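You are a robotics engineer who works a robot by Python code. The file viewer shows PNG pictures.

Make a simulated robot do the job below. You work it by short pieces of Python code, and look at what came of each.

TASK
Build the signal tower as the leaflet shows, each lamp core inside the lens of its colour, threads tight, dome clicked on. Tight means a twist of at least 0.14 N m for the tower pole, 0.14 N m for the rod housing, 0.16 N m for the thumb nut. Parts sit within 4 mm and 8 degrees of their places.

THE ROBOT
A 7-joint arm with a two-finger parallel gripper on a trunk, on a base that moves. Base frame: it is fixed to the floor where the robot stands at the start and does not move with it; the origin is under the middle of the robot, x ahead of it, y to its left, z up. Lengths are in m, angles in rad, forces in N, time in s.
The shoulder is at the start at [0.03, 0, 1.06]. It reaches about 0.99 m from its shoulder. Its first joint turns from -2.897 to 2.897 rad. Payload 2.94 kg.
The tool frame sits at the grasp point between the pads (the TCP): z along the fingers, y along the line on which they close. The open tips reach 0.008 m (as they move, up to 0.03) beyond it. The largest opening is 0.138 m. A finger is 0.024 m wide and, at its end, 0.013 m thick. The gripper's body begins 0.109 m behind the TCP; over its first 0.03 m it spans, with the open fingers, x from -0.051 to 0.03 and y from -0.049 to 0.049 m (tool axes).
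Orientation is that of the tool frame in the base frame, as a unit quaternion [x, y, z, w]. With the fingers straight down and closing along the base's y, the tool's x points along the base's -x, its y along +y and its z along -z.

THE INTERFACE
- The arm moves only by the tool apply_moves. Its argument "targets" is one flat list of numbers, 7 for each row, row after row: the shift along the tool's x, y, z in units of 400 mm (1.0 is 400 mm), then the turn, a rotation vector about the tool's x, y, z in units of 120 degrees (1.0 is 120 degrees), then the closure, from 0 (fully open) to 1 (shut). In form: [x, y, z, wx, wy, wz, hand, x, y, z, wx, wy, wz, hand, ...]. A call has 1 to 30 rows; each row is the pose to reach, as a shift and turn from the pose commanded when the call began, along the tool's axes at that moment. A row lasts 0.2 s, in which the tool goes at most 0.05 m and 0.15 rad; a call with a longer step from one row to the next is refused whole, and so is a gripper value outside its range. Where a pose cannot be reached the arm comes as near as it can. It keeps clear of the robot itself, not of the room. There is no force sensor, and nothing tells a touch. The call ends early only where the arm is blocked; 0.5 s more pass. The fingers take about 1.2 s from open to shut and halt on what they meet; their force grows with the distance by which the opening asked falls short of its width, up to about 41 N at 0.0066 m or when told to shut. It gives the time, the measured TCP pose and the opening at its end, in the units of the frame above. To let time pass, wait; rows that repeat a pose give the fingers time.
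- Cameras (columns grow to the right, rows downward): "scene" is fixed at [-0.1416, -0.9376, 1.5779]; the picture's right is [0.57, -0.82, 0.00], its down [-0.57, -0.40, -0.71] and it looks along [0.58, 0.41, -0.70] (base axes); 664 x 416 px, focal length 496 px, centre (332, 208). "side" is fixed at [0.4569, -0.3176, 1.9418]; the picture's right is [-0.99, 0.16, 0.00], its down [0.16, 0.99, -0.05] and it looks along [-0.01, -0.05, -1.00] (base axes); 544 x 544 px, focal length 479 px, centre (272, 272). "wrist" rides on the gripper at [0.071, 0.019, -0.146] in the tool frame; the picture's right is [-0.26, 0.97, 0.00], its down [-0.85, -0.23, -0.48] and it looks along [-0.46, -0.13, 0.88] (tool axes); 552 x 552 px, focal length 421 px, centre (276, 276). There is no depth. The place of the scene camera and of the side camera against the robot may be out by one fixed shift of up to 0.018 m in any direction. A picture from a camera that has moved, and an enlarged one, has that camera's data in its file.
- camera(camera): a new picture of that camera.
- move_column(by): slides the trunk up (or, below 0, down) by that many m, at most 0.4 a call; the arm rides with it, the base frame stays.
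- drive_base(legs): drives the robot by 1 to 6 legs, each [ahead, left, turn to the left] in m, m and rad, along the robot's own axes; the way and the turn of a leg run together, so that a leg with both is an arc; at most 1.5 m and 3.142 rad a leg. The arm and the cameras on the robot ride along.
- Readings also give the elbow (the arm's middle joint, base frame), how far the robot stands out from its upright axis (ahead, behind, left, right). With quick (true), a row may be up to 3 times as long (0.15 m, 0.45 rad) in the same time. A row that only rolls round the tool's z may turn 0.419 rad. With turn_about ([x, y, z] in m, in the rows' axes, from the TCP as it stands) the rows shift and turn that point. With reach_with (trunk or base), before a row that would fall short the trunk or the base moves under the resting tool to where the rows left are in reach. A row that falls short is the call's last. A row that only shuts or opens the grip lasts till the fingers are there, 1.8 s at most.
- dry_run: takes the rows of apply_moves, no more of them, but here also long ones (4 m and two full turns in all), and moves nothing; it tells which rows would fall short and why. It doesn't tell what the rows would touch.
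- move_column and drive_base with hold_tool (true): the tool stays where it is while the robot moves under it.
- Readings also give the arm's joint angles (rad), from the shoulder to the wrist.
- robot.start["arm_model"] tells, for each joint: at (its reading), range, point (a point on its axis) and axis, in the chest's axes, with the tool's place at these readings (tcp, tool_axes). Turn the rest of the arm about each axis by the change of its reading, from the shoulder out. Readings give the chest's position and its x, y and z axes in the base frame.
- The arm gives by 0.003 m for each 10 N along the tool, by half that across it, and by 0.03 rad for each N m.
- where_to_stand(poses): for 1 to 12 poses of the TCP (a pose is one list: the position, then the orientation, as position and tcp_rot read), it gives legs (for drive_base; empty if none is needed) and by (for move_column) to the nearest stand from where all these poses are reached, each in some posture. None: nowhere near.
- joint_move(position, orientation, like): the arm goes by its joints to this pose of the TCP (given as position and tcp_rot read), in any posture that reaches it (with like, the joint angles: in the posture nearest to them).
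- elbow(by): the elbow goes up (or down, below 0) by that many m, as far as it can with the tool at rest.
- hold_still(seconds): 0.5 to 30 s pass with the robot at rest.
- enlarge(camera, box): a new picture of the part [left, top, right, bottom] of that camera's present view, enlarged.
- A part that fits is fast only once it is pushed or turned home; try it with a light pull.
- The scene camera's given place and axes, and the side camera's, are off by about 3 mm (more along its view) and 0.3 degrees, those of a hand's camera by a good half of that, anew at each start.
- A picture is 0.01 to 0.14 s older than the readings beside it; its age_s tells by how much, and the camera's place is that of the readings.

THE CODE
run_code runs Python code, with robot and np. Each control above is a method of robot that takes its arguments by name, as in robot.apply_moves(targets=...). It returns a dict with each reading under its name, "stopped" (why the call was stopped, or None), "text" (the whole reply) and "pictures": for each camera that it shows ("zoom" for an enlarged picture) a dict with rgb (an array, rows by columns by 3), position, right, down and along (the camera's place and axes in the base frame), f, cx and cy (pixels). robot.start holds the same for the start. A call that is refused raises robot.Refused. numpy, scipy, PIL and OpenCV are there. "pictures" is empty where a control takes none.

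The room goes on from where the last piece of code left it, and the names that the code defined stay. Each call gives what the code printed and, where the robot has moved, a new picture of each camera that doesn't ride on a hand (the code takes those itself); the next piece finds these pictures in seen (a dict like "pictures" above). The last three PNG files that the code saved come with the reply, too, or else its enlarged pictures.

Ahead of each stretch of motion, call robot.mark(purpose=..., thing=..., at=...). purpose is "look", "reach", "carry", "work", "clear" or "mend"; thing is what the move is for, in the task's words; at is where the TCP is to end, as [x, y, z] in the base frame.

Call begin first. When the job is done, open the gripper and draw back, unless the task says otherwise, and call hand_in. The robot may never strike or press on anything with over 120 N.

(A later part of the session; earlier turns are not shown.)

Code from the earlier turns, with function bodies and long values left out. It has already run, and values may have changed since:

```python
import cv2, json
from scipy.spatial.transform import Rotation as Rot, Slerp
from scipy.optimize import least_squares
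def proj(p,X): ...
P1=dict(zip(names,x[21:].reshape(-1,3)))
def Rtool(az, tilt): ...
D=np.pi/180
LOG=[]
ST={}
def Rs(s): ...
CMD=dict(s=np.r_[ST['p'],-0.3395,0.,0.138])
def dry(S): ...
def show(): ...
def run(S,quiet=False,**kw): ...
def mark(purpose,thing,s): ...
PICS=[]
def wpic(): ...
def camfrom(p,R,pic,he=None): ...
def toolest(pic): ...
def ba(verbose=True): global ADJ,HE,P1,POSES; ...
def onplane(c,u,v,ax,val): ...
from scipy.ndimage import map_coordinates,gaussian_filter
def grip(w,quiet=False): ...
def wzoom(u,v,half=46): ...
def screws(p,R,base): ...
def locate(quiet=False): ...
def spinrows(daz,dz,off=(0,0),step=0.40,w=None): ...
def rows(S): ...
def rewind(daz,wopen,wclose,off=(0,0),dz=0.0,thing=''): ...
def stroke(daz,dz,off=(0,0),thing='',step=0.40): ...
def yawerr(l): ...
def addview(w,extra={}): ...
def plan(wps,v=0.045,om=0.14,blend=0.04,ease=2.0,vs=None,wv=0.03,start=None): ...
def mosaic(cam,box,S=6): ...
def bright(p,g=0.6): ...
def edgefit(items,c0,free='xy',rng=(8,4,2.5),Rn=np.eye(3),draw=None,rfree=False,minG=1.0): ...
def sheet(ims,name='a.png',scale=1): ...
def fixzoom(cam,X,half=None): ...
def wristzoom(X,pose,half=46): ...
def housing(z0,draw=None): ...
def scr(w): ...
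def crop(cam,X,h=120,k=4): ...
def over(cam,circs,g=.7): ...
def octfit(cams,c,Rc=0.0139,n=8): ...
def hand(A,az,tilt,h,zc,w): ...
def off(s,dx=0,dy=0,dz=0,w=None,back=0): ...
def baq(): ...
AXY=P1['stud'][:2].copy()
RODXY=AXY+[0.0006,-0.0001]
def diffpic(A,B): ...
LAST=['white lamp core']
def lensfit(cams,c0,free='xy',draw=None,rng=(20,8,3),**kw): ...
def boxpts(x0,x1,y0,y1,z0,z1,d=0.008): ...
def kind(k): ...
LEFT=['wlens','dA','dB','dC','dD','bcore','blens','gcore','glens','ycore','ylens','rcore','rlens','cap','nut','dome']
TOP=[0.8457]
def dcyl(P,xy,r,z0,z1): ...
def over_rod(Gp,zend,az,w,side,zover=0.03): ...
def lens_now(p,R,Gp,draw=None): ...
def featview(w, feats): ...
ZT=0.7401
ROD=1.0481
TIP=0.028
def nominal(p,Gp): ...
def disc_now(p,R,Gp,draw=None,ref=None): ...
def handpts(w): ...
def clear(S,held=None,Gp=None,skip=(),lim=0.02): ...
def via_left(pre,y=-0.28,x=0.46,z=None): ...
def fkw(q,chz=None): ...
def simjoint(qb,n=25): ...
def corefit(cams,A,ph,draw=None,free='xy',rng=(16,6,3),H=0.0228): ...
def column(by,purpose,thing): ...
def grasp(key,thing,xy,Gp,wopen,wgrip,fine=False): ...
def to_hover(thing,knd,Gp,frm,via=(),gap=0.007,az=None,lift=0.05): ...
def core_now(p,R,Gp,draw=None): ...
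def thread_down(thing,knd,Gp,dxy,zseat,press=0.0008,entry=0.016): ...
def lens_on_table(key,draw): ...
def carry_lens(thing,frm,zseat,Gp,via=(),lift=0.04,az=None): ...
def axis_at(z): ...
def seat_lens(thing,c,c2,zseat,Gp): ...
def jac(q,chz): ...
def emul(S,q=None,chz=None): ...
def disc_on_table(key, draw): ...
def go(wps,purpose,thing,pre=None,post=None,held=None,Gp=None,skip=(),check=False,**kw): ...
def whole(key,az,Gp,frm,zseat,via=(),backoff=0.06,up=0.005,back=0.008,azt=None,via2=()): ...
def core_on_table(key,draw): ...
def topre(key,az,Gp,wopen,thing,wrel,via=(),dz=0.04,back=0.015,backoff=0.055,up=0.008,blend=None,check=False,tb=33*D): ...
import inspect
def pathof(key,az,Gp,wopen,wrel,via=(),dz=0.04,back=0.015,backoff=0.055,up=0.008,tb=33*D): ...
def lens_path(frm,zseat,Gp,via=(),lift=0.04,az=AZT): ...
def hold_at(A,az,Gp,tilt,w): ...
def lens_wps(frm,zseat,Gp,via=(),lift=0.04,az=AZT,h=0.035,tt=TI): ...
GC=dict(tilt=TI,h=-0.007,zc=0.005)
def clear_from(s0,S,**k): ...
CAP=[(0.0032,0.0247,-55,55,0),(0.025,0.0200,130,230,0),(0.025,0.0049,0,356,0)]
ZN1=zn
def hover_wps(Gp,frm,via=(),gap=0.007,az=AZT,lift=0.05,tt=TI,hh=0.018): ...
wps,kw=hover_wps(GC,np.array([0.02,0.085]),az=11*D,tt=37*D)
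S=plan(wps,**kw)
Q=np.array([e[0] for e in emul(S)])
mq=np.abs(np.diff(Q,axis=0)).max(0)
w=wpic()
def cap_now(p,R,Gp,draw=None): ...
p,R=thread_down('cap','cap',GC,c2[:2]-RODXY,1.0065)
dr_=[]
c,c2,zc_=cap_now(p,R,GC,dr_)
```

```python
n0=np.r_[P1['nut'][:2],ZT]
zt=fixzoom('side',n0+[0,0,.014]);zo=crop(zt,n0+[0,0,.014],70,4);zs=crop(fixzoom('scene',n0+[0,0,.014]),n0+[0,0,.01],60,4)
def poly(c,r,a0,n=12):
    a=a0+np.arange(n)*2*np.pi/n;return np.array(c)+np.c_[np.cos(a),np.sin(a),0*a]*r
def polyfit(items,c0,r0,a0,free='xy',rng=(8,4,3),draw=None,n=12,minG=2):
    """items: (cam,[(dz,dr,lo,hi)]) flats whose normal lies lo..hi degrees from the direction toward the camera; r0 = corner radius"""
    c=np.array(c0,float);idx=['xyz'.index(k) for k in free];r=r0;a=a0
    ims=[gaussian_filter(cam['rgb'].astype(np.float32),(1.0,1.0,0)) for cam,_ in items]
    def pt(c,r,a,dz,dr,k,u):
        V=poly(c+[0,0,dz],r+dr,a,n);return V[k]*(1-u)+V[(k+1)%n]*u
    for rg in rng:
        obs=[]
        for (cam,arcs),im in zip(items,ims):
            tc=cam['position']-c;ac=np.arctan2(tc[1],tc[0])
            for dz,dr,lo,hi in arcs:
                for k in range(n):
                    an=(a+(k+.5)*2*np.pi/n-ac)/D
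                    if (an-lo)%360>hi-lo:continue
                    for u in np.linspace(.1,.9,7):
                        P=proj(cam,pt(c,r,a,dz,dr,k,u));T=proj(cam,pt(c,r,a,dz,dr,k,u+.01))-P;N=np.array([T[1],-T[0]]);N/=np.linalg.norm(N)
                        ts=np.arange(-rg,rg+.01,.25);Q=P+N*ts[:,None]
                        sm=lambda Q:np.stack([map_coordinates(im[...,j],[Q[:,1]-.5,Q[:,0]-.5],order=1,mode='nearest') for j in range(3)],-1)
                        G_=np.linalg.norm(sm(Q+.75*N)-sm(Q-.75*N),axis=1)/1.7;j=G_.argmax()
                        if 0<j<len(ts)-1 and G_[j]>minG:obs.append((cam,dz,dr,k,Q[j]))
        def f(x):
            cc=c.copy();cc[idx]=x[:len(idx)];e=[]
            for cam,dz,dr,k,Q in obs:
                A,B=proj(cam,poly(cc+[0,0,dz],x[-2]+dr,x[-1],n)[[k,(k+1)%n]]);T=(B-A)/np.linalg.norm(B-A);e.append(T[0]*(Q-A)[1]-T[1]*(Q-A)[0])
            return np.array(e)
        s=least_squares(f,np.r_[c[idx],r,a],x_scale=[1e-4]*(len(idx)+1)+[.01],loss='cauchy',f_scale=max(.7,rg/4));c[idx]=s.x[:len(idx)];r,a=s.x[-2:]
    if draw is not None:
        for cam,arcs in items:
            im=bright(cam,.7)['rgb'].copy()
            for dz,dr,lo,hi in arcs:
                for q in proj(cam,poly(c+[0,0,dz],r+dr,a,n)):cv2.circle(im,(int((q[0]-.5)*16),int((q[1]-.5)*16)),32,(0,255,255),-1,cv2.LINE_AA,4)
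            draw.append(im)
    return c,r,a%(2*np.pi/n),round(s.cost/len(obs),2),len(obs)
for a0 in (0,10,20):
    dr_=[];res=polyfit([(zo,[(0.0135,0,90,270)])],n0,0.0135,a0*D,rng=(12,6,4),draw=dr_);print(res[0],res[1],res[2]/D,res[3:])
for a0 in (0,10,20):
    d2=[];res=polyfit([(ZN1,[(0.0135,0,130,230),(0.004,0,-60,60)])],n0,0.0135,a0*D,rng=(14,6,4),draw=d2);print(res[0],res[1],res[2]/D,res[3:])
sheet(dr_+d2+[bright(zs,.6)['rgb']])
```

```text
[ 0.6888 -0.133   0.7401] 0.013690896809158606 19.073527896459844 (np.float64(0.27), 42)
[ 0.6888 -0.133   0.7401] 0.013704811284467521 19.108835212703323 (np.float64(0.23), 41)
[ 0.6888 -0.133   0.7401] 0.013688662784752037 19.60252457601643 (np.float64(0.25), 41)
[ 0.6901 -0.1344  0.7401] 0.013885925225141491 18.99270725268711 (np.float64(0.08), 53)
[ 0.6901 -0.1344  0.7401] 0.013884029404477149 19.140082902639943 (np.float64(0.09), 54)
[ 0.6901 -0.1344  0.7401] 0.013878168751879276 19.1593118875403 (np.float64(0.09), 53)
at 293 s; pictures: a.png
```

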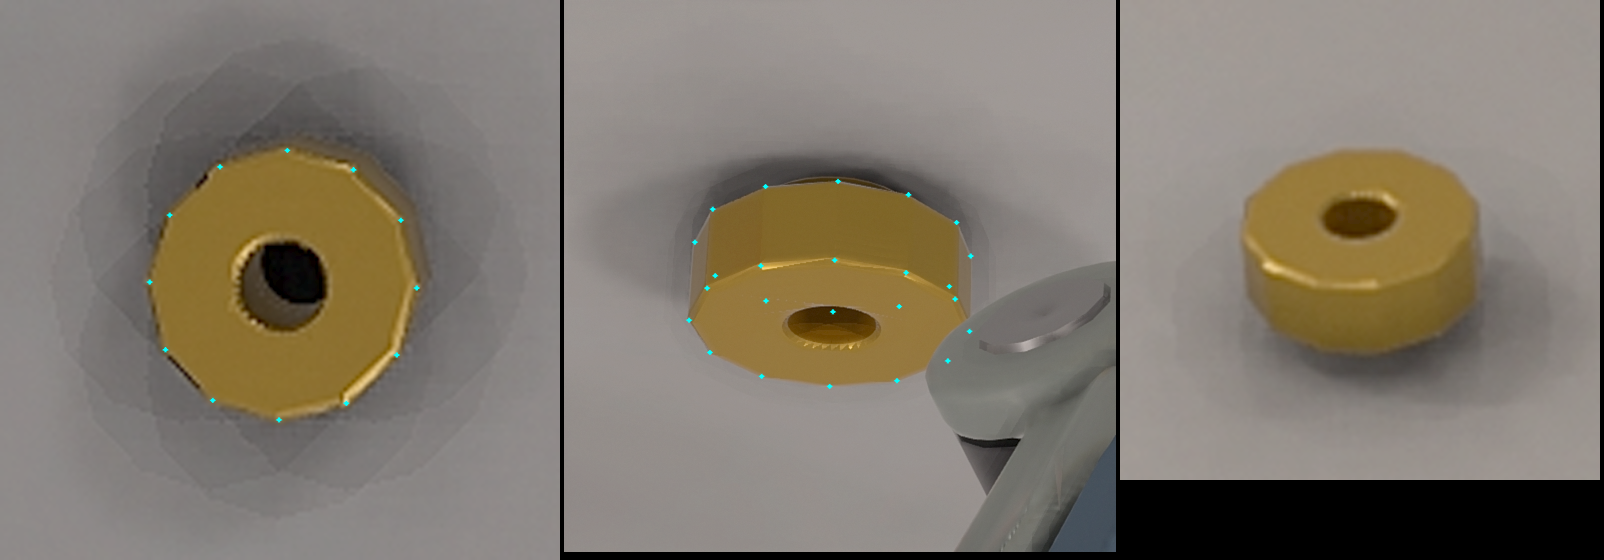

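```python
s0=off(CMD['s'],w=0.066);a=off(s0,dz=0.052,back=0.025);a[4]=32*D
for azn in (60,90,120):
  for zn_,by in ((0.95,-0.135),(0.975,-0.16)):
    hi=np.array([*P1['nut'][:2],zn_,azn*D,0,0.042]);v1=np.array([0.53,-0.32,1.085,(11+(azn-11)*0.25)*D,24*D,0.06])
    S=plan([a,v1,hi],start=s0,vs=[0.03,0.045,0.04],blend=[0.02,0.08]);E=emul(S);Q=np.array([e[0] for e in E])
    g=hi.copy();g[2]=ZT+0.031;S2=plan([g],start=off(hi,dz=by),v=0.02);E2=emul(S2,Q[-1],1.226+by)
    print(azn,zn_,len(S),'maxdq',np.abs(np.diff(Q,axis=0)).max(0).round(2),'q hi',Q[-1].round(2),'q grasp',E2[-1][0].round(2),'err',np.linalg.norm(fkw(E2[-1][0],1.226+by)[0]-g[:3]).round(4),clear_from(S[1],S[2:],skip=['nut'],lim=0.04),dry(S)[:90])
```

```text
60 0.95 14 maxdq [0.08 0.14 0.04 0.26 0.27 0.12 0.26] q hi [-0.76  1.34 -0.57  0.56  0.57  1.32 -0.93] q grasp [-0.75  1.41 -0.56  0.54  0.58  1.27 -0.92] err 0.0 {'hand-rod': (10, 1), 'hand-tower': (16, 0)} every row is in reach
60 0.975 14 maxdq [0.08 0.14 0.04 0.26 0.27 0.13 0.25] q hi [-0.76  1.31 -0.57  0.56  0.56  1.36 -0.92] q grasp [-0.75  1.37 -0.56  0.56  0.57  1.3  -0.93] err 0.0 {'hand-rod': (10, 2), 'hand-tower': (15, 0)} every row is in reach
90 0.95 15 maxdq [0.06 0.13 0.04 0.22 0.27 0.09 0.25] q hi [-0.74  1.33 -0.5   0.56  0.5   1.31 -1.43] q grasp [-0.73  1.4  -0.49  0.54  0.51  1.26 -1.43] err 0.0 {'hand-rod': (10, 1), 'hand-tower': (16, 0)} every row is in reach
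90 0.975 15 maxdq [0.06 0.12 0.04 0.22 0.27 0.09 0.25] q hi [-0.74  1.3  -0.5   0.56  0.49  1.35 -1.43] q grasp [-0.74  1.36 -0.49  0.56  0.5   1.29 -1.43] err 0.0 {'hand-rod': (10, 1), 'hand-tower': (16, 0)} every row is in reach
120 0.95 19 maxdq [0.04 0.09 0.04 0.16 0.26 0.08 0.24] q hi [-0.72  1.32 -0.43  0.56  0.43  1.3  -1.94] q grasp [-0.72  1.4  -0.42  0.54  0.44  1.25 -1.94] err 0.0 {'hand-rod': (11, 2), 'hand-tower': (16, 0)} every row is in reach
120 0.975 19 maxdq [0.04 0.09 0.04 0.16 0.26 0.08 0.24] q hi [-0.72  1.29 -0.43  0.56  0.42  1.34 -1.94] q grasp [-0.72  1.35 -0.42  0.56  0.43  1.28 -1.94] err 0.0 {'hand-rod': (11, 2), 'hand-tower': (16, 0)} every row is in reach
at 293 s; pictures: scene, side
```

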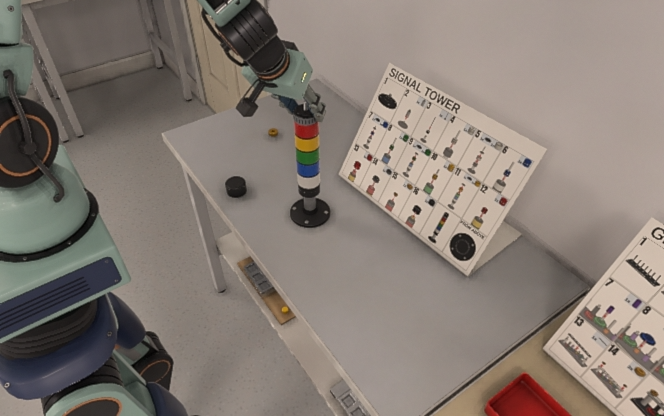

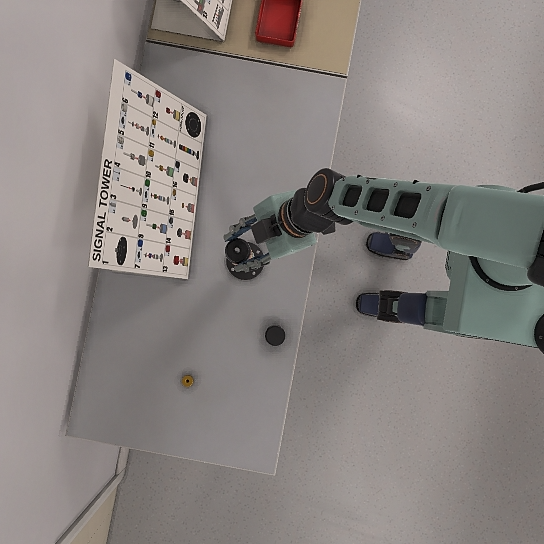

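```python
NXY=np.array([0.6894,-0.1337])
s0=off(CMD['s'],w=0.066);a=off(s0,dz=0.06,back=0.028);a[4]=32*D
hi=np.array([*(NXY+[0.0005,-0.0005]),0.96,94*D,0,0.042]);v1=np.array([0.525,-0.32,1.095,30*D,24*D,0.06])
kw=dict(vs=[0.03,0.045,0.04],blend=[0.02,0.08])
S=plan([a,v1,hi],start=s0,**kw);print(clear_from(S[1],S[2:],skip=['nut'],lim=0.04))
go([a,v1,hi],"reach",'thumb nut',pre=[s0],check=True,**kw)
mark("clear",'cap',s0);run([s0],quiet=True)
mark("reach",'thumb nut',off(hi,dz=-0.15));run(S);LAST[0]='thumb nut'
assert np.linalg.norm(ST['p']-hi[:3])<0.006
column(-0.15,"reach",'thumb nut')
w=wpic();w['pose']=toolest(w);p,R=w['pose'];print((p-CMD['p'])*1e3)
zn=wristzoom(n0+[0,0,.008],w['pose'],50)
dr_=[];res=polyfit([(zn,[(0.0135,0,110,250),(0.004,0,-60,60)])],np.r_[NXY,ZT],0.0139,19*D,rng=(20,8,4),draw=dr_);print(res)
sheet([w['rgb'],dr_[0],fixzoom('scene',np.r_[AXY,1.015])['rgb']])
```

```text
{'hand-rod': (19, 2), 'hand-tower': (17, 0)}
  reach thumb nut 17 rows; clearances {'hand-rod': (19, 5), 'hand-tower': (1, 0)} forearm 213 q end [-0.73  1.32 -0.47  0.55  0.47  1.33 -1.5 ]
t 297.9 p [ 0.6893 -0.1325  0.9594] dp(mm) [-0.6  1.7 -0.6] dr(mrad) [-2.8 -0.1  2.3] az 94.0 w 0.0429 q [-0.735  1.326 -0.482  0.536  0.476  1.337 -1.489] chest z 1.2241
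t 300.2 p [ 0.6894 -0.1331  0.809 ] dp(mm) [-0.5  1.1 -1. ] dr(mrad) [-2.8 -0.1  0.9] az 94.0 w 0.0429 q [-0.737  1.328 -0.49   0.538  0.485  1.339 -1.491] chest z 1.0767
   None [-0.296, 0.158]
[-1.5553  0.8868 -0.4727]
(array([ 0.6889, -0.1336,  0.7401]), np.float64(0.013877575182043826), np.float64(0.34736490167505674), np.float64(0.18), 52)
at 300 s; pictures: scene, side, a.png
```

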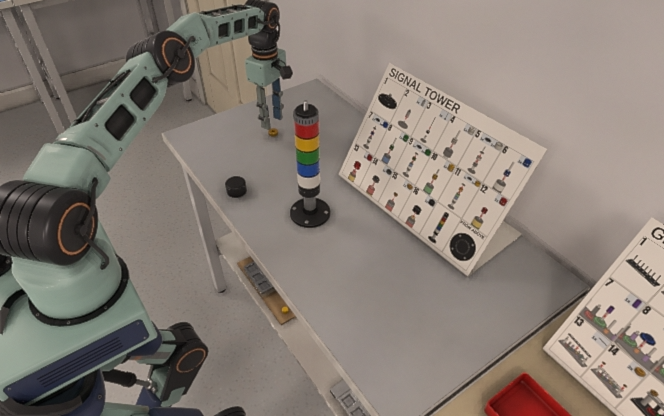

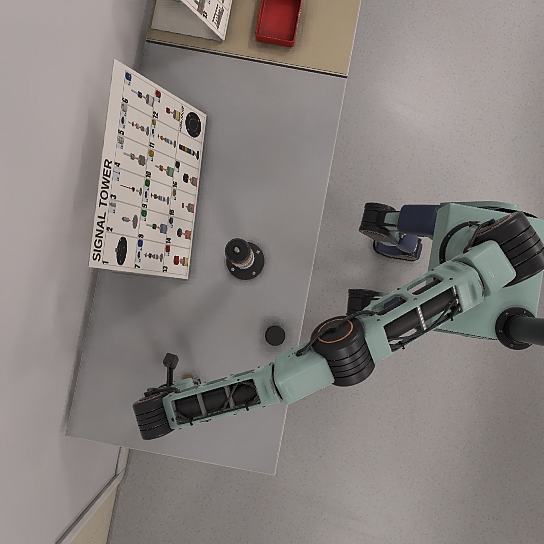

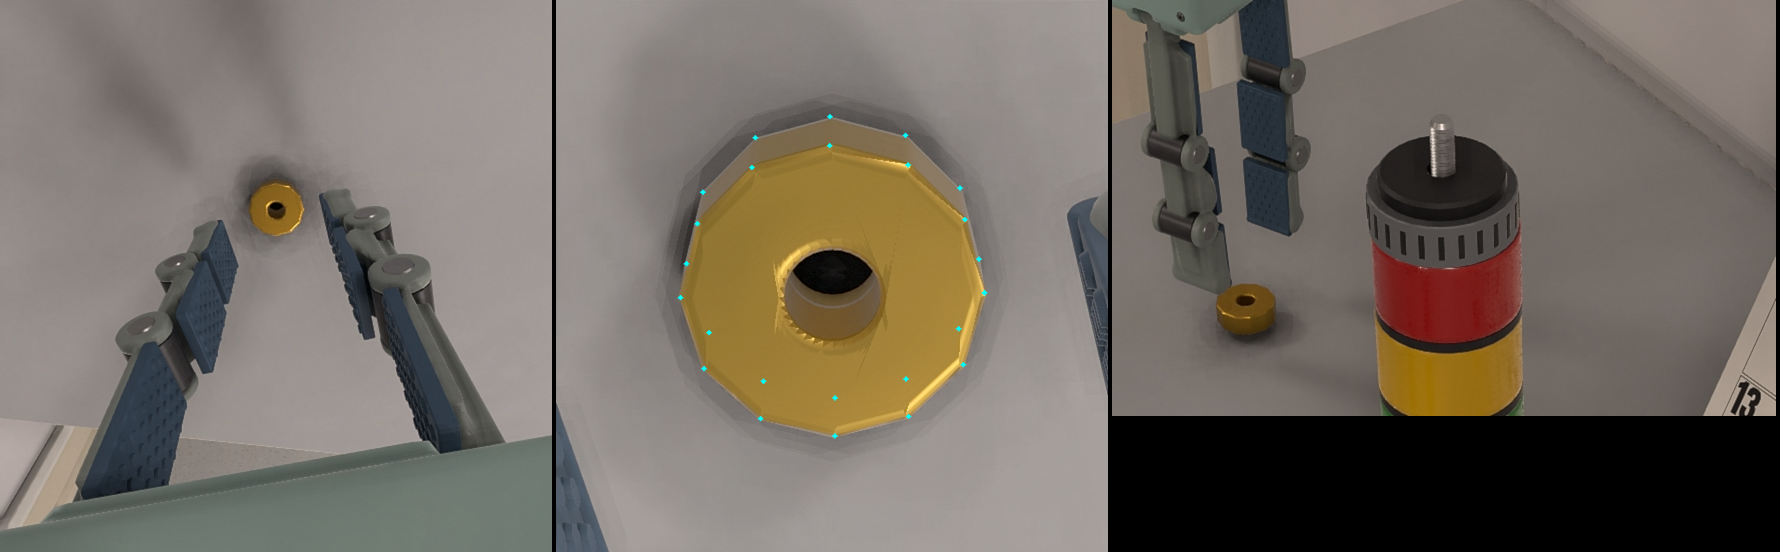

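```python
bias=p-CMD['p'];g=np.array([*(res[0][:2]-bias[:2]),ZT+0.031-bias[2],94.5*D,0,0.038])
go([off(g,dz=0.008),g],"reach",'thumb nut',vs=[0.02,0.006],blend=0.006,post=[off(g,w=0.0225)],skip=['nut'])
LEFT.remove('nut')
w=wpic();w['pose']=toolest(w);p,R=w['pose']
def nut_in_tool(w,z0=0.031,draw=None,a0=None,free='xy'):
    """nut foot in the tool's frame, from the wrist camera alone"""
    R0=Rtool(0,0);p0=np.zeros(3);c=camfrom(p0,R0,w,HE);zn=camfrom(p0,R0,wzoom(*proj(c,[0,0,-z0+.008]),56),HE)
    r=polyfit([(zn,[(0.0135,0,130,230),(0.004,0,-50,50)])],[0,0,-z0],0.0139,15*D if a0 is None else a0,rng=(16,7,4),free=free)
    cb,i=edgefit([(zn,[(0.0138,0.0044,-70,70,0)])],r[0],'xy',rng=(8,4,3),minG=3,draw=draw,rfree=False)
    print('  nut in hand (mm)',(r[0]*1e3).round(2),'r',round(r[1]*1e3,2),'ang',round(r[2]/D,1),r[3:],'bore',(cb*1e3).round(2),i)
    if draw is not None:
        im=draw[-1]
        for dz in (0.0135,0.004):
            for q in proj(zn,poly(r[0]+[0,0,dz],r[1],r[2])):cv2.circle(im,(int((q[0]-.5)*16),int((q[1]-.5)*16)),32,(255,0,255),-1,cv2.LINE_AA,4)
    return r
dr_=[];rn=nut_in_tool(w,p[2]-ZT,dr_);print(p,p[2]-ZT);sheet([w['rgb']]+dr_,scale=1.3)
```

```text
reach thumb nut 6 rows; clearances {'hand-table': (2, 5)} forearm 174 q end [-0.73  1.38 -0.48  0.53  0.49  1.28 -1.51]
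t 302.1 p [ 0.691  -0.1323  0.7718] dp(mm) [0.6 2.2 0.2] dr(mrad) [-2.8 -0.1 -0.7] az 94.5 w 0.0273 q [-0.723  1.398 -0.475  0.501  0.482  1.299 -1.492] chest z 1.0766
  nut in hand (mm) [  0.47  -0.19 -30.78] r 13.97 ang 14.9 (np.float64(0.24), 56) bore [  0.34  -0.28 -30.78] {'n': 35, 'inl': 33, 'med': 0.06, 'dr': 0.0}
[ 0.6904 -0.1328  0.7709] 0.030775413135016416
at 302 s; pictures: scene, side, a.png
```

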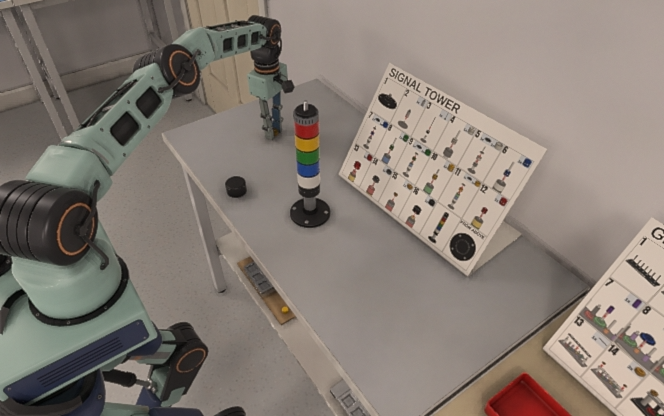

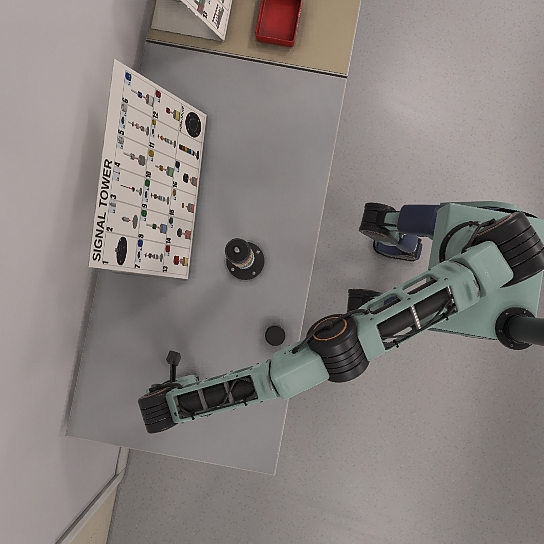

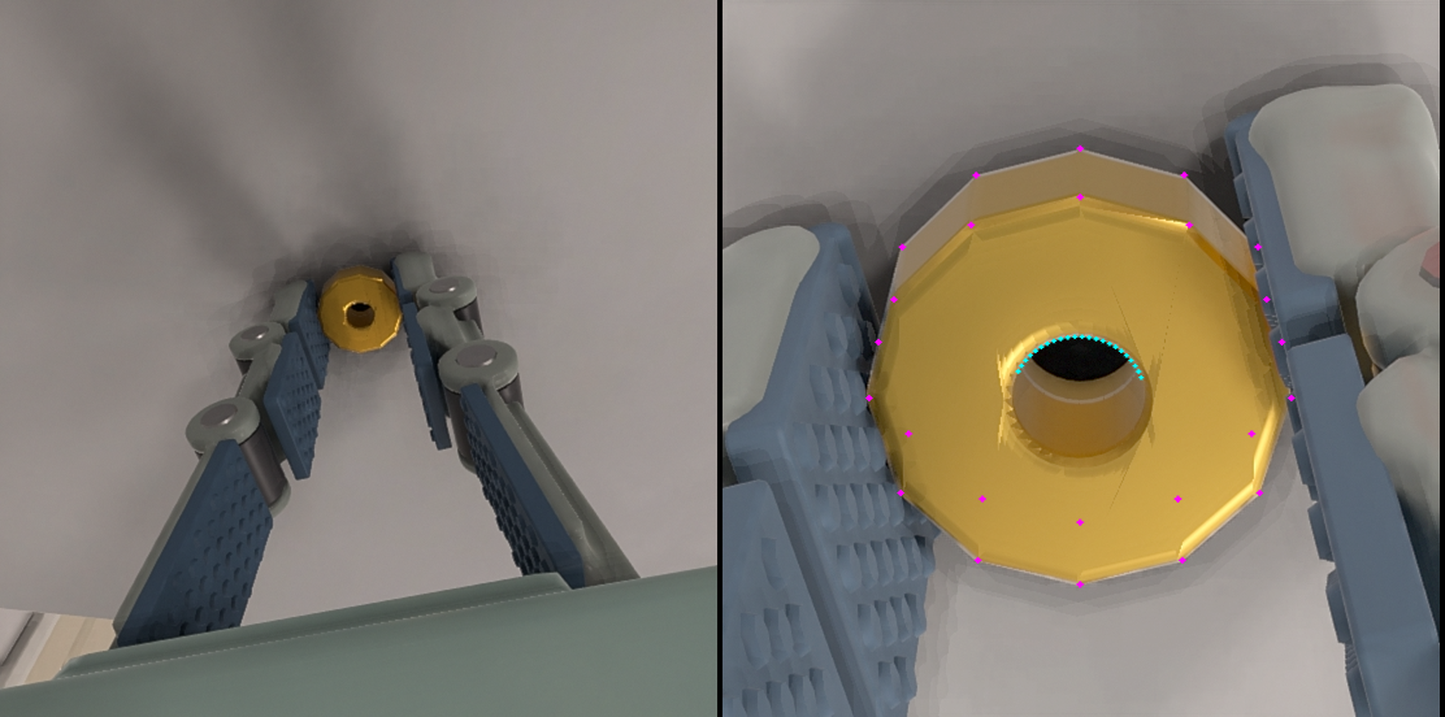

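```python
NZ=0.0308;GN=dict(tilt=0.0,h=0.0,zc=NZ-TIP);OFFN=np.array([-0.0004,-0.0002])
w_=CMD['s'][5];AZ0=140*D
hv=np.array([*AXY,ROD+0.006+NZ,AZ0,0,w_]);hv[:3]-=Rs(hv)@np.r_[OFFN,0]
l1=off(CMD['s'],dx=-0.004,dy=-0.003,dz=0.045);b=off(hv,dx=0.035,dy=0.075,dz=0.02);b[3]=132*D
wps=[l1,b,off(hv,dz=0.013),hv];kw=dict(vs=[0.03,0.045,0.03,0.012],blend=[0.04,0.05,0.012])
S=plan(wps,**kw);Q=np.array([e[0] for e in emul(S)]);print(np.abs(np.diff(Q,axis=0)).max(0).round(2),Q[-1].round(2),clear(S,'nut',GN,lim=0.05))
go(wps,"carry",'thumb nut',held='nut',Gp=GN,**kw)
p,R=locate();w=PICS[-1]
dr_=[];rn=nut_in_tool(w,NZ,dr_)
zw=wristzoom(np.r_[AXY,1.04],(p,R),80)
sheet([w['rgb'],dr_[0],bright(zw,.7)['rgb'],fixzoom('scene',np.r_[AXY,1.045])['rgb']],scale=.85)
```

```text
[0.04 0.13 0.01 0.17 0.04 0.05 0.13] [-0.56  0.36 -0.53  1.49  0.18  1.34 -2.75] {'hand-rod': (12, 15), 'hand-tower': (25, 15), 'hand-table': (5, 0), 'part-rod': (18, 13), 'part-tower': (36, 13)}
  carry thumb nut 16 rows; clearances {'hand-rod': (12, 15), 'hand-table': (5, 0), 'part-rod': (18, 13)} forearm 176 q end [-0.56  0.36 -0.53  1.49  0.18  1.34 -2.75]
t 305.6 p [ 0.5018 -0.4028  1.0831] dp(mm) [-0.7  1.8 -1.8] dr(mrad) [ 1.9 -0.7 -4.2] az 140.0 w 0.0273 q [-0.583  0.367 -0.548  1.484  0.192  1.347 -2.754] chest z 1.0764
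  loc [('s1', np.float64(1.04)), ('s3', np.float64(1.05)), ('s4', np.float64(1.01))] cost 0.4 p [ 0.5012 -0.4035  1.0832] -cmd(mm) [-1.38  1.09 -1.7 ] rot(mrad) [ 0.6  1.4 -4. ]
  nut in hand (mm) [  0.41  -0.24 -30.8 ] r 13.96 ang 14.2 (np.float64(0.28), 53) bore [  0.26  -0.28 -30.8 ] {'n': 35, 'inl': 35, 'med': 0.01, 'dr': 0.0}
at 306 s; pictures: scene, side, a.png
```

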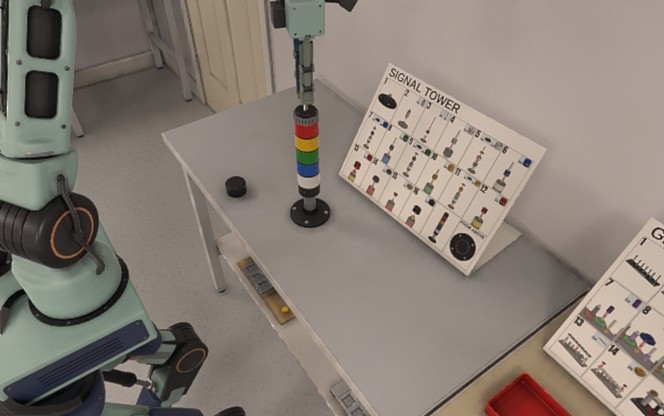

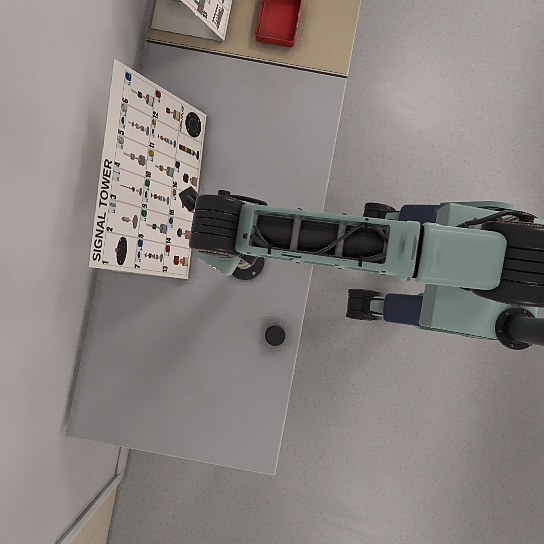

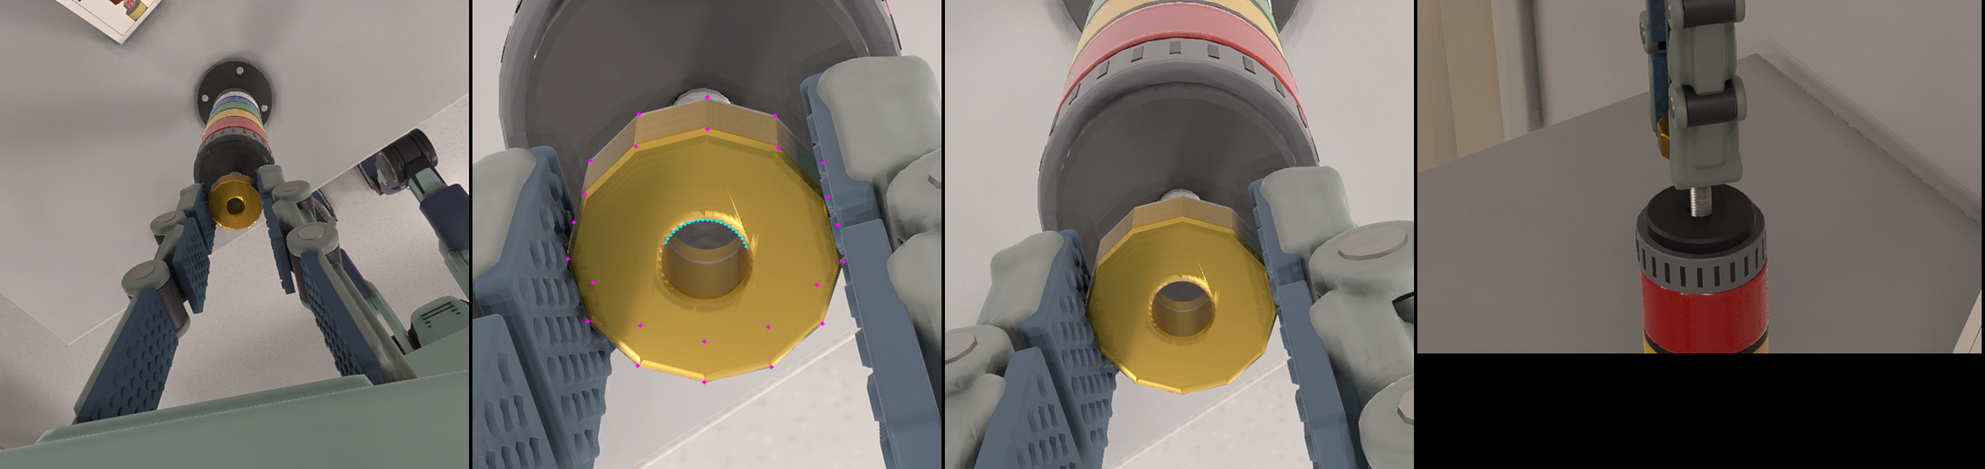

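```python
def cap_top(p,R,draw=None,free='xy'):
    zw=wristzoom(np.r_[AXY,1.03],(p,R),70)
    c,i=edgefit([(zw,[(0.025,0.0200,-80,80,0),(0.0032,0.0247,-45,45,0)])],np.r_[AXY,1.0056],free,rng=(10,5,3),minG=1.5,draw=draw)
    return c,i,zw
dr_=[];cc,i,zw=cap_top(p,R,dr_);N=p+R@np.r_[OFFN,NZ]
print('cap',((cc-np.r_[AXY,0])*1e3).round(2),i,'nut foot',((N-np.r_[AXY,0])*1e3).round(2))
cr,i=edgefit([(zw,[(0.025,0.0047,-50,50,0)])],cc,'xy',rng=(5,3),minG=2,draw=dr_);print('bore',((cr-np.r_[AXY,0])*1e3).round(2),i)
sheet(dr_,scale=1.5)
```

```text
cap [  -0.23    0.11 1005.6 ] {'n': 55, 'inl': 55, 'med': 0.48, 'dr': 0.0} nut foot [  -1.42    1.11 1052.4 ]
bore [  -0.58    0.3  1005.6 ] {'n': 25, 'inl': 17, 'med': 0.67, 'dr': 0.0}
at 306 s; pictures: a.png
```

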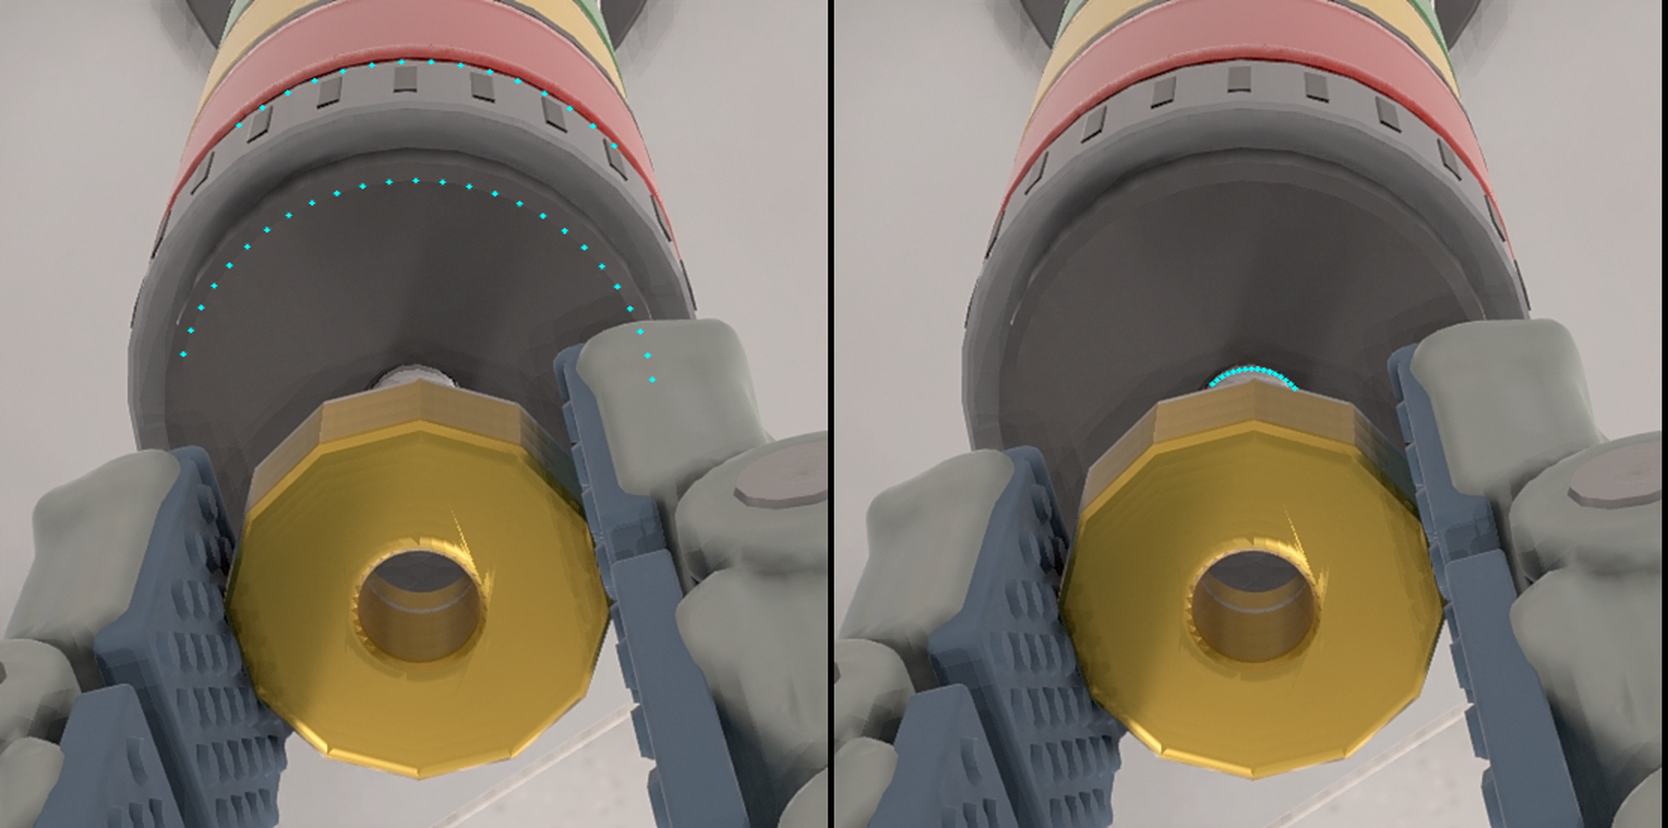

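```python
s1=off(CMD['s'],dx=0.0013,dy=-0.001,dz=-0.002);s2=off(s1,dz=-0.0095)
go([s1,s2],"carry",'thumb nut',held='nut',Gp=GN,vs=[0.003,0.004],blend=0.001,ease=1.0)
def nut_state(draw=None):
    p,R=locate();w=PICS[-1];N=p+R@np.r_[OFFN,NZ];cc,i,zw=cap_top(p,R,draw)
    print('  nominal nut foot',((N-np.r_[AXY,0])*1e3).round(2),'cap',((cc[:2]-AXY)*1e3).round(2),'yaw',[e.round(1)[2] for e in yawerr(LOG[-1])]);return p,R
dr_=[];p,R=nut_state(dr_);rn=nut_in_tool(PICS[-1],NZ,dr_)
sheet(dr_+[fixzoom('scene',np.r_[AXY,1.045])['rgb']])
```

```text
carry thumb nut 5 rows; clearances {'hand-rod': (9, 3), 'hand-tower': (14, 4)} forearm 242 q end [-0.58  0.37 -0.55  1.5   0.2   1.32 -2.77]
t 306.9 p [ 0.5034 -0.4034  1.0733] dp(mm) [-0.4  2.2 -0.1] dr(mrad) [ 1.9 -0.7 -4.2] az 140.0 w 0.0273 q [-0.579  0.375 -0.541  1.503  0.197  1.319 -2.758] chest z 1.0764
  loc [('s1', np.float64(1.04)), ('s3', np.float64(1.06)), ('s4', np.float64(1.02))] cost 0.6 p [ 0.5026 -0.4038  1.0725] -cmd(mm) [-1.27  1.81 -0.94] rot(mrad) [ 0.9  1.3 -4.2]
  nominal nut foot [  -0.01    0.83 1041.66] cap [-0.23  0.25] yaw [np.float64(-3.0), np.float64(-4.2)]
  nut in hand (mm) [  0.41  -0.25 -30.8 ] r 13.97 ang 14.3 (np.float64(0.23), 54) bore [  0.27  -0.29 -30.8 ] {'n': 35, 'inl': 35, 'med': 0.02, 'dr': 0.0}
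at 307 s; pictures: scene, side, a.png
```

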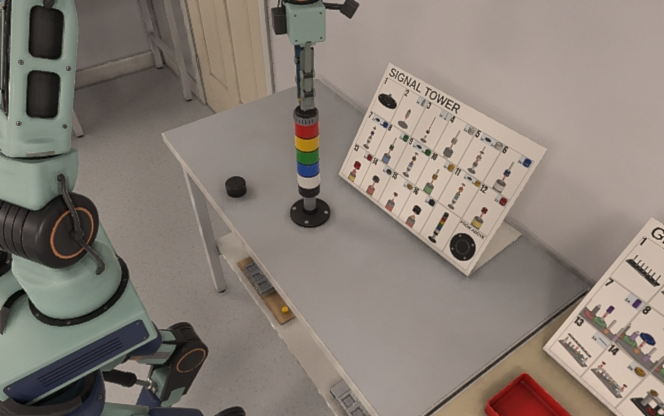

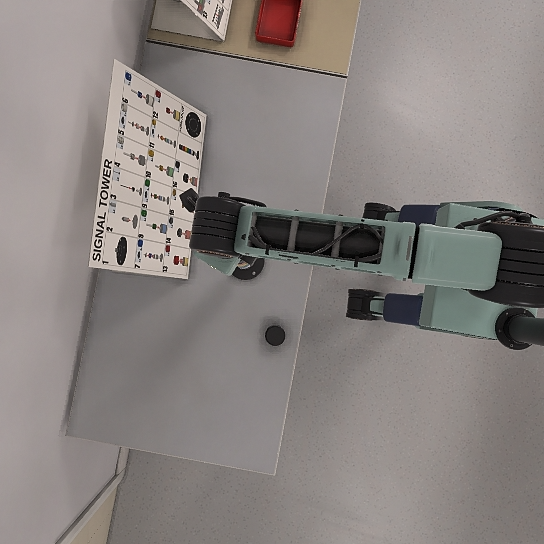

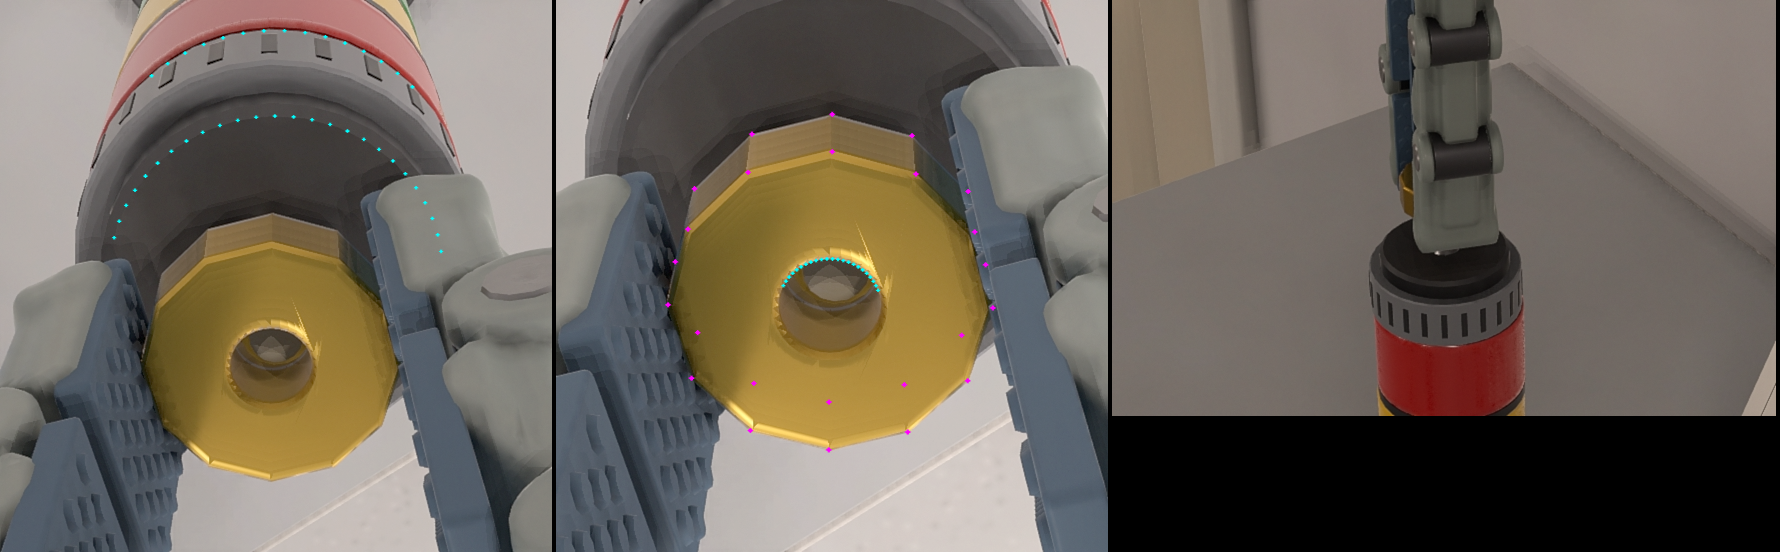

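```python
s2=off(CMD['s'],dy=-0.0004,dz=-0.005)
go([s2],"carry",'thumb nut',held='nut',Gp=GN,v=0.003,ease=1.0)
dr_=[];p,R=nut_state(dr_);rn=nut_in_tool(PICS[-1],NZ,dr_)
for daz in (-330,-360):
    S=spinrows(daz*D,-0.002,OFFN);print(daz,len(S),dry(S)[:200],emul(S)[-1][0].round(2))
sheet(dr_+[fixzoom('scene',np.r_[AXY,1.045])['rgb']])
```

```text
carry thumb nut 3 rows; clearances {'hand-rod': (9, 2), 'hand-tower': (9, 2)} forearm 237 q end [-0.57  0.38 -0.54  1.52  0.2   1.3  -2.77]
t 307.8 p [ 0.5037 -0.4035  1.0669] dp(mm) [-0.1  2.5 -1.5] dr(mrad) [ 1.9 -0.7 -4.2] az 140.0 w 0.0273 q [-0.576  0.38  -0.539  1.511  0.199  1.307 -2.761] chest z 1.0764
  loc [('s1', np.float64(1.04)), ('s3', np.float64(1.05)), ('s4', np.float64(1.01))] cost 0.6 p [ 0.5028 -0.4045  1.0666] -cmd(mm) [-1.08  1.55 -1.78] rot(mrad) [ 1.4  1.  -4.1]
  nominal nut foot [   0.2     0.19 1035.82] cap [-0.08  0.01] yaw [np.float64(-3.2), np.float64(-4.2)]
  nut in hand (mm) [  0.4   -0.23 -30.8 ] r 13.96 ang 14.6 (np.float64(0.23), 54) bore [  0.27  -0.29 -30.8 ] {'n': 35, 'inl': 35, 'med': 0.02, 'dr': 0.0}
-330 17 every row is in reach [-1.04  0.97 -1.66  1.52  0.97  1.68  2.44]
-360 18 every row is in reach [-1.03  1.05 -1.74  1.52  1.05  1.74  2.92]
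at 308 s; pictures: scene, side, a.png
```

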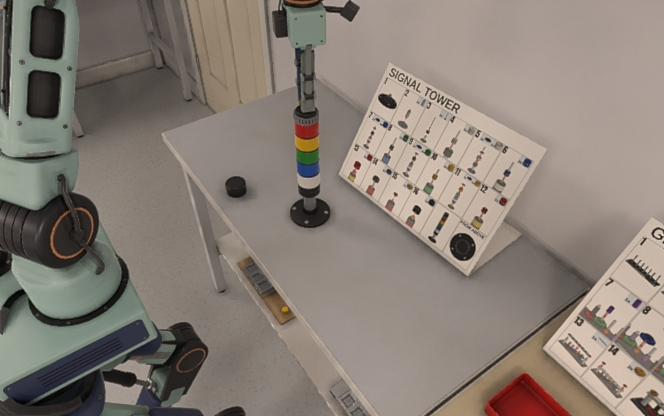

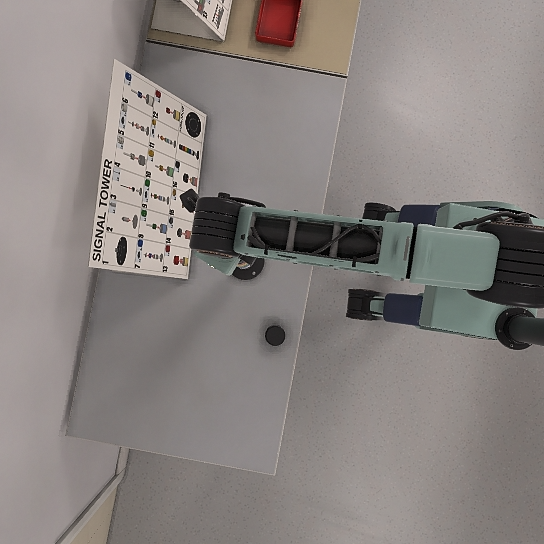

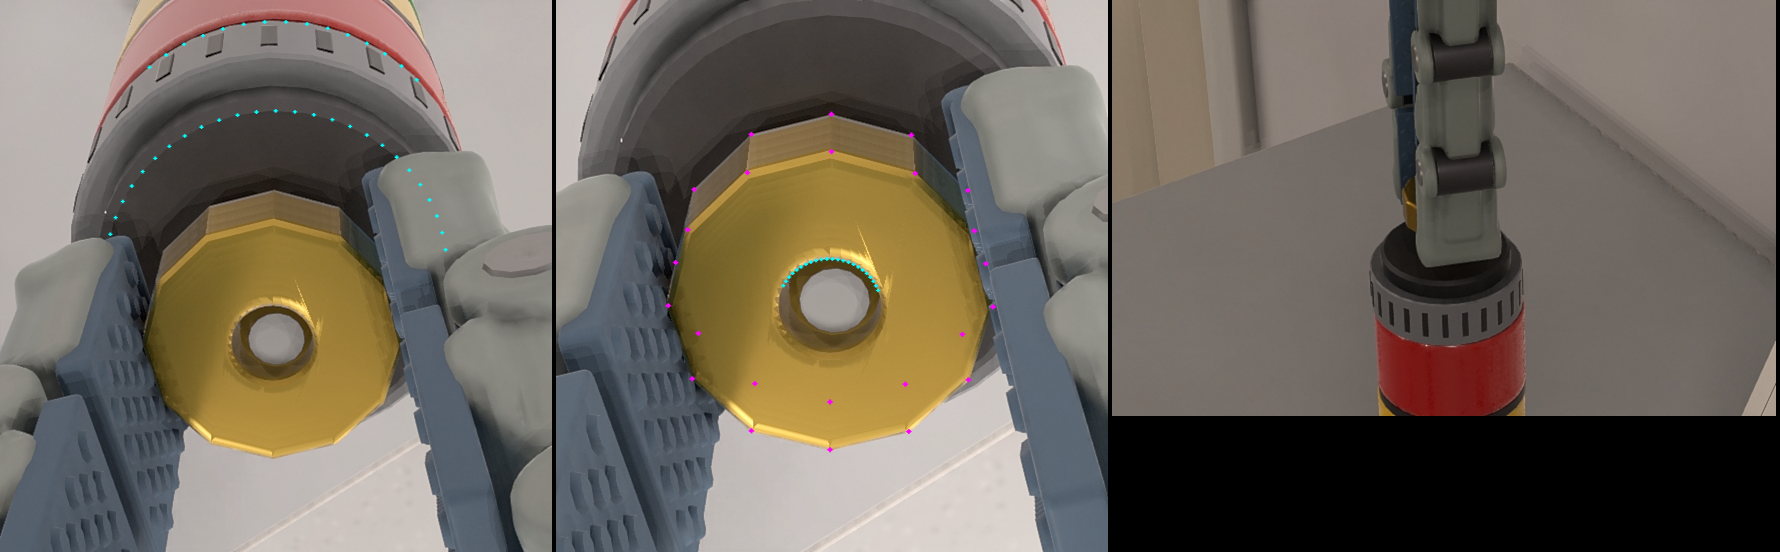

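```python
keep=CMD['s'].copy();A=plan([off(keep,dz=-0.003)],v=0.003,ease=1.0)
CMD['s']=A[-1].copy();B=spinrows(-330*D,-0.0015,OFFN);CMD['s']=keep
S=np.vstack([A,B]);t=dry(S);assert 'every row' in t,t
mark("work",'thumb nut',S[-1]);run(S)
dr_=[];p,R=nut_state(dr_);rn=nut_in_tool(PICS[-1],NZ,dr_)
sheet(dr_+[fixzoom('scene',np.r_[AXY,1.045])['rgb']])
```

```text
t 312.0 p [ 0.5029 -0.404   1.0637] dp(mm) [-1.1  1.9 -0.2] dr(mrad) [-2.2 -1.8 -3.7] az -190.0 w 0.0273 q [-1.045  0.983 -1.674  1.524  0.984  1.682  2.438] chest z 1.0767
  loc [('s1', np.float64(1.05)), ('s3', np.float64(1.05))] cost 0.3 p [ 0.5023 -0.4041  1.0641] -cmd(mm) [-1.77  1.8   0.15] rot(mrad) [-0.6 -2.1 -4.6]
  nominal nut foot [  -0.41    0.38 1033.25] cap [-0.1   0.46] yaw [np.float64(-2.9), np.float64(-3.7)]
  nut in hand (mm) [  0.43  -0.25 -30.8 ] r 14.01 ang 14.6 (np.float64(0.14), 54) bore [  0.23  -0.23 -30.8 ] {'n': 31, 'inl': 26, 'med': 0.22, 'dr': 0.0}
at 312 s; pictures: scene, side, a.png
```

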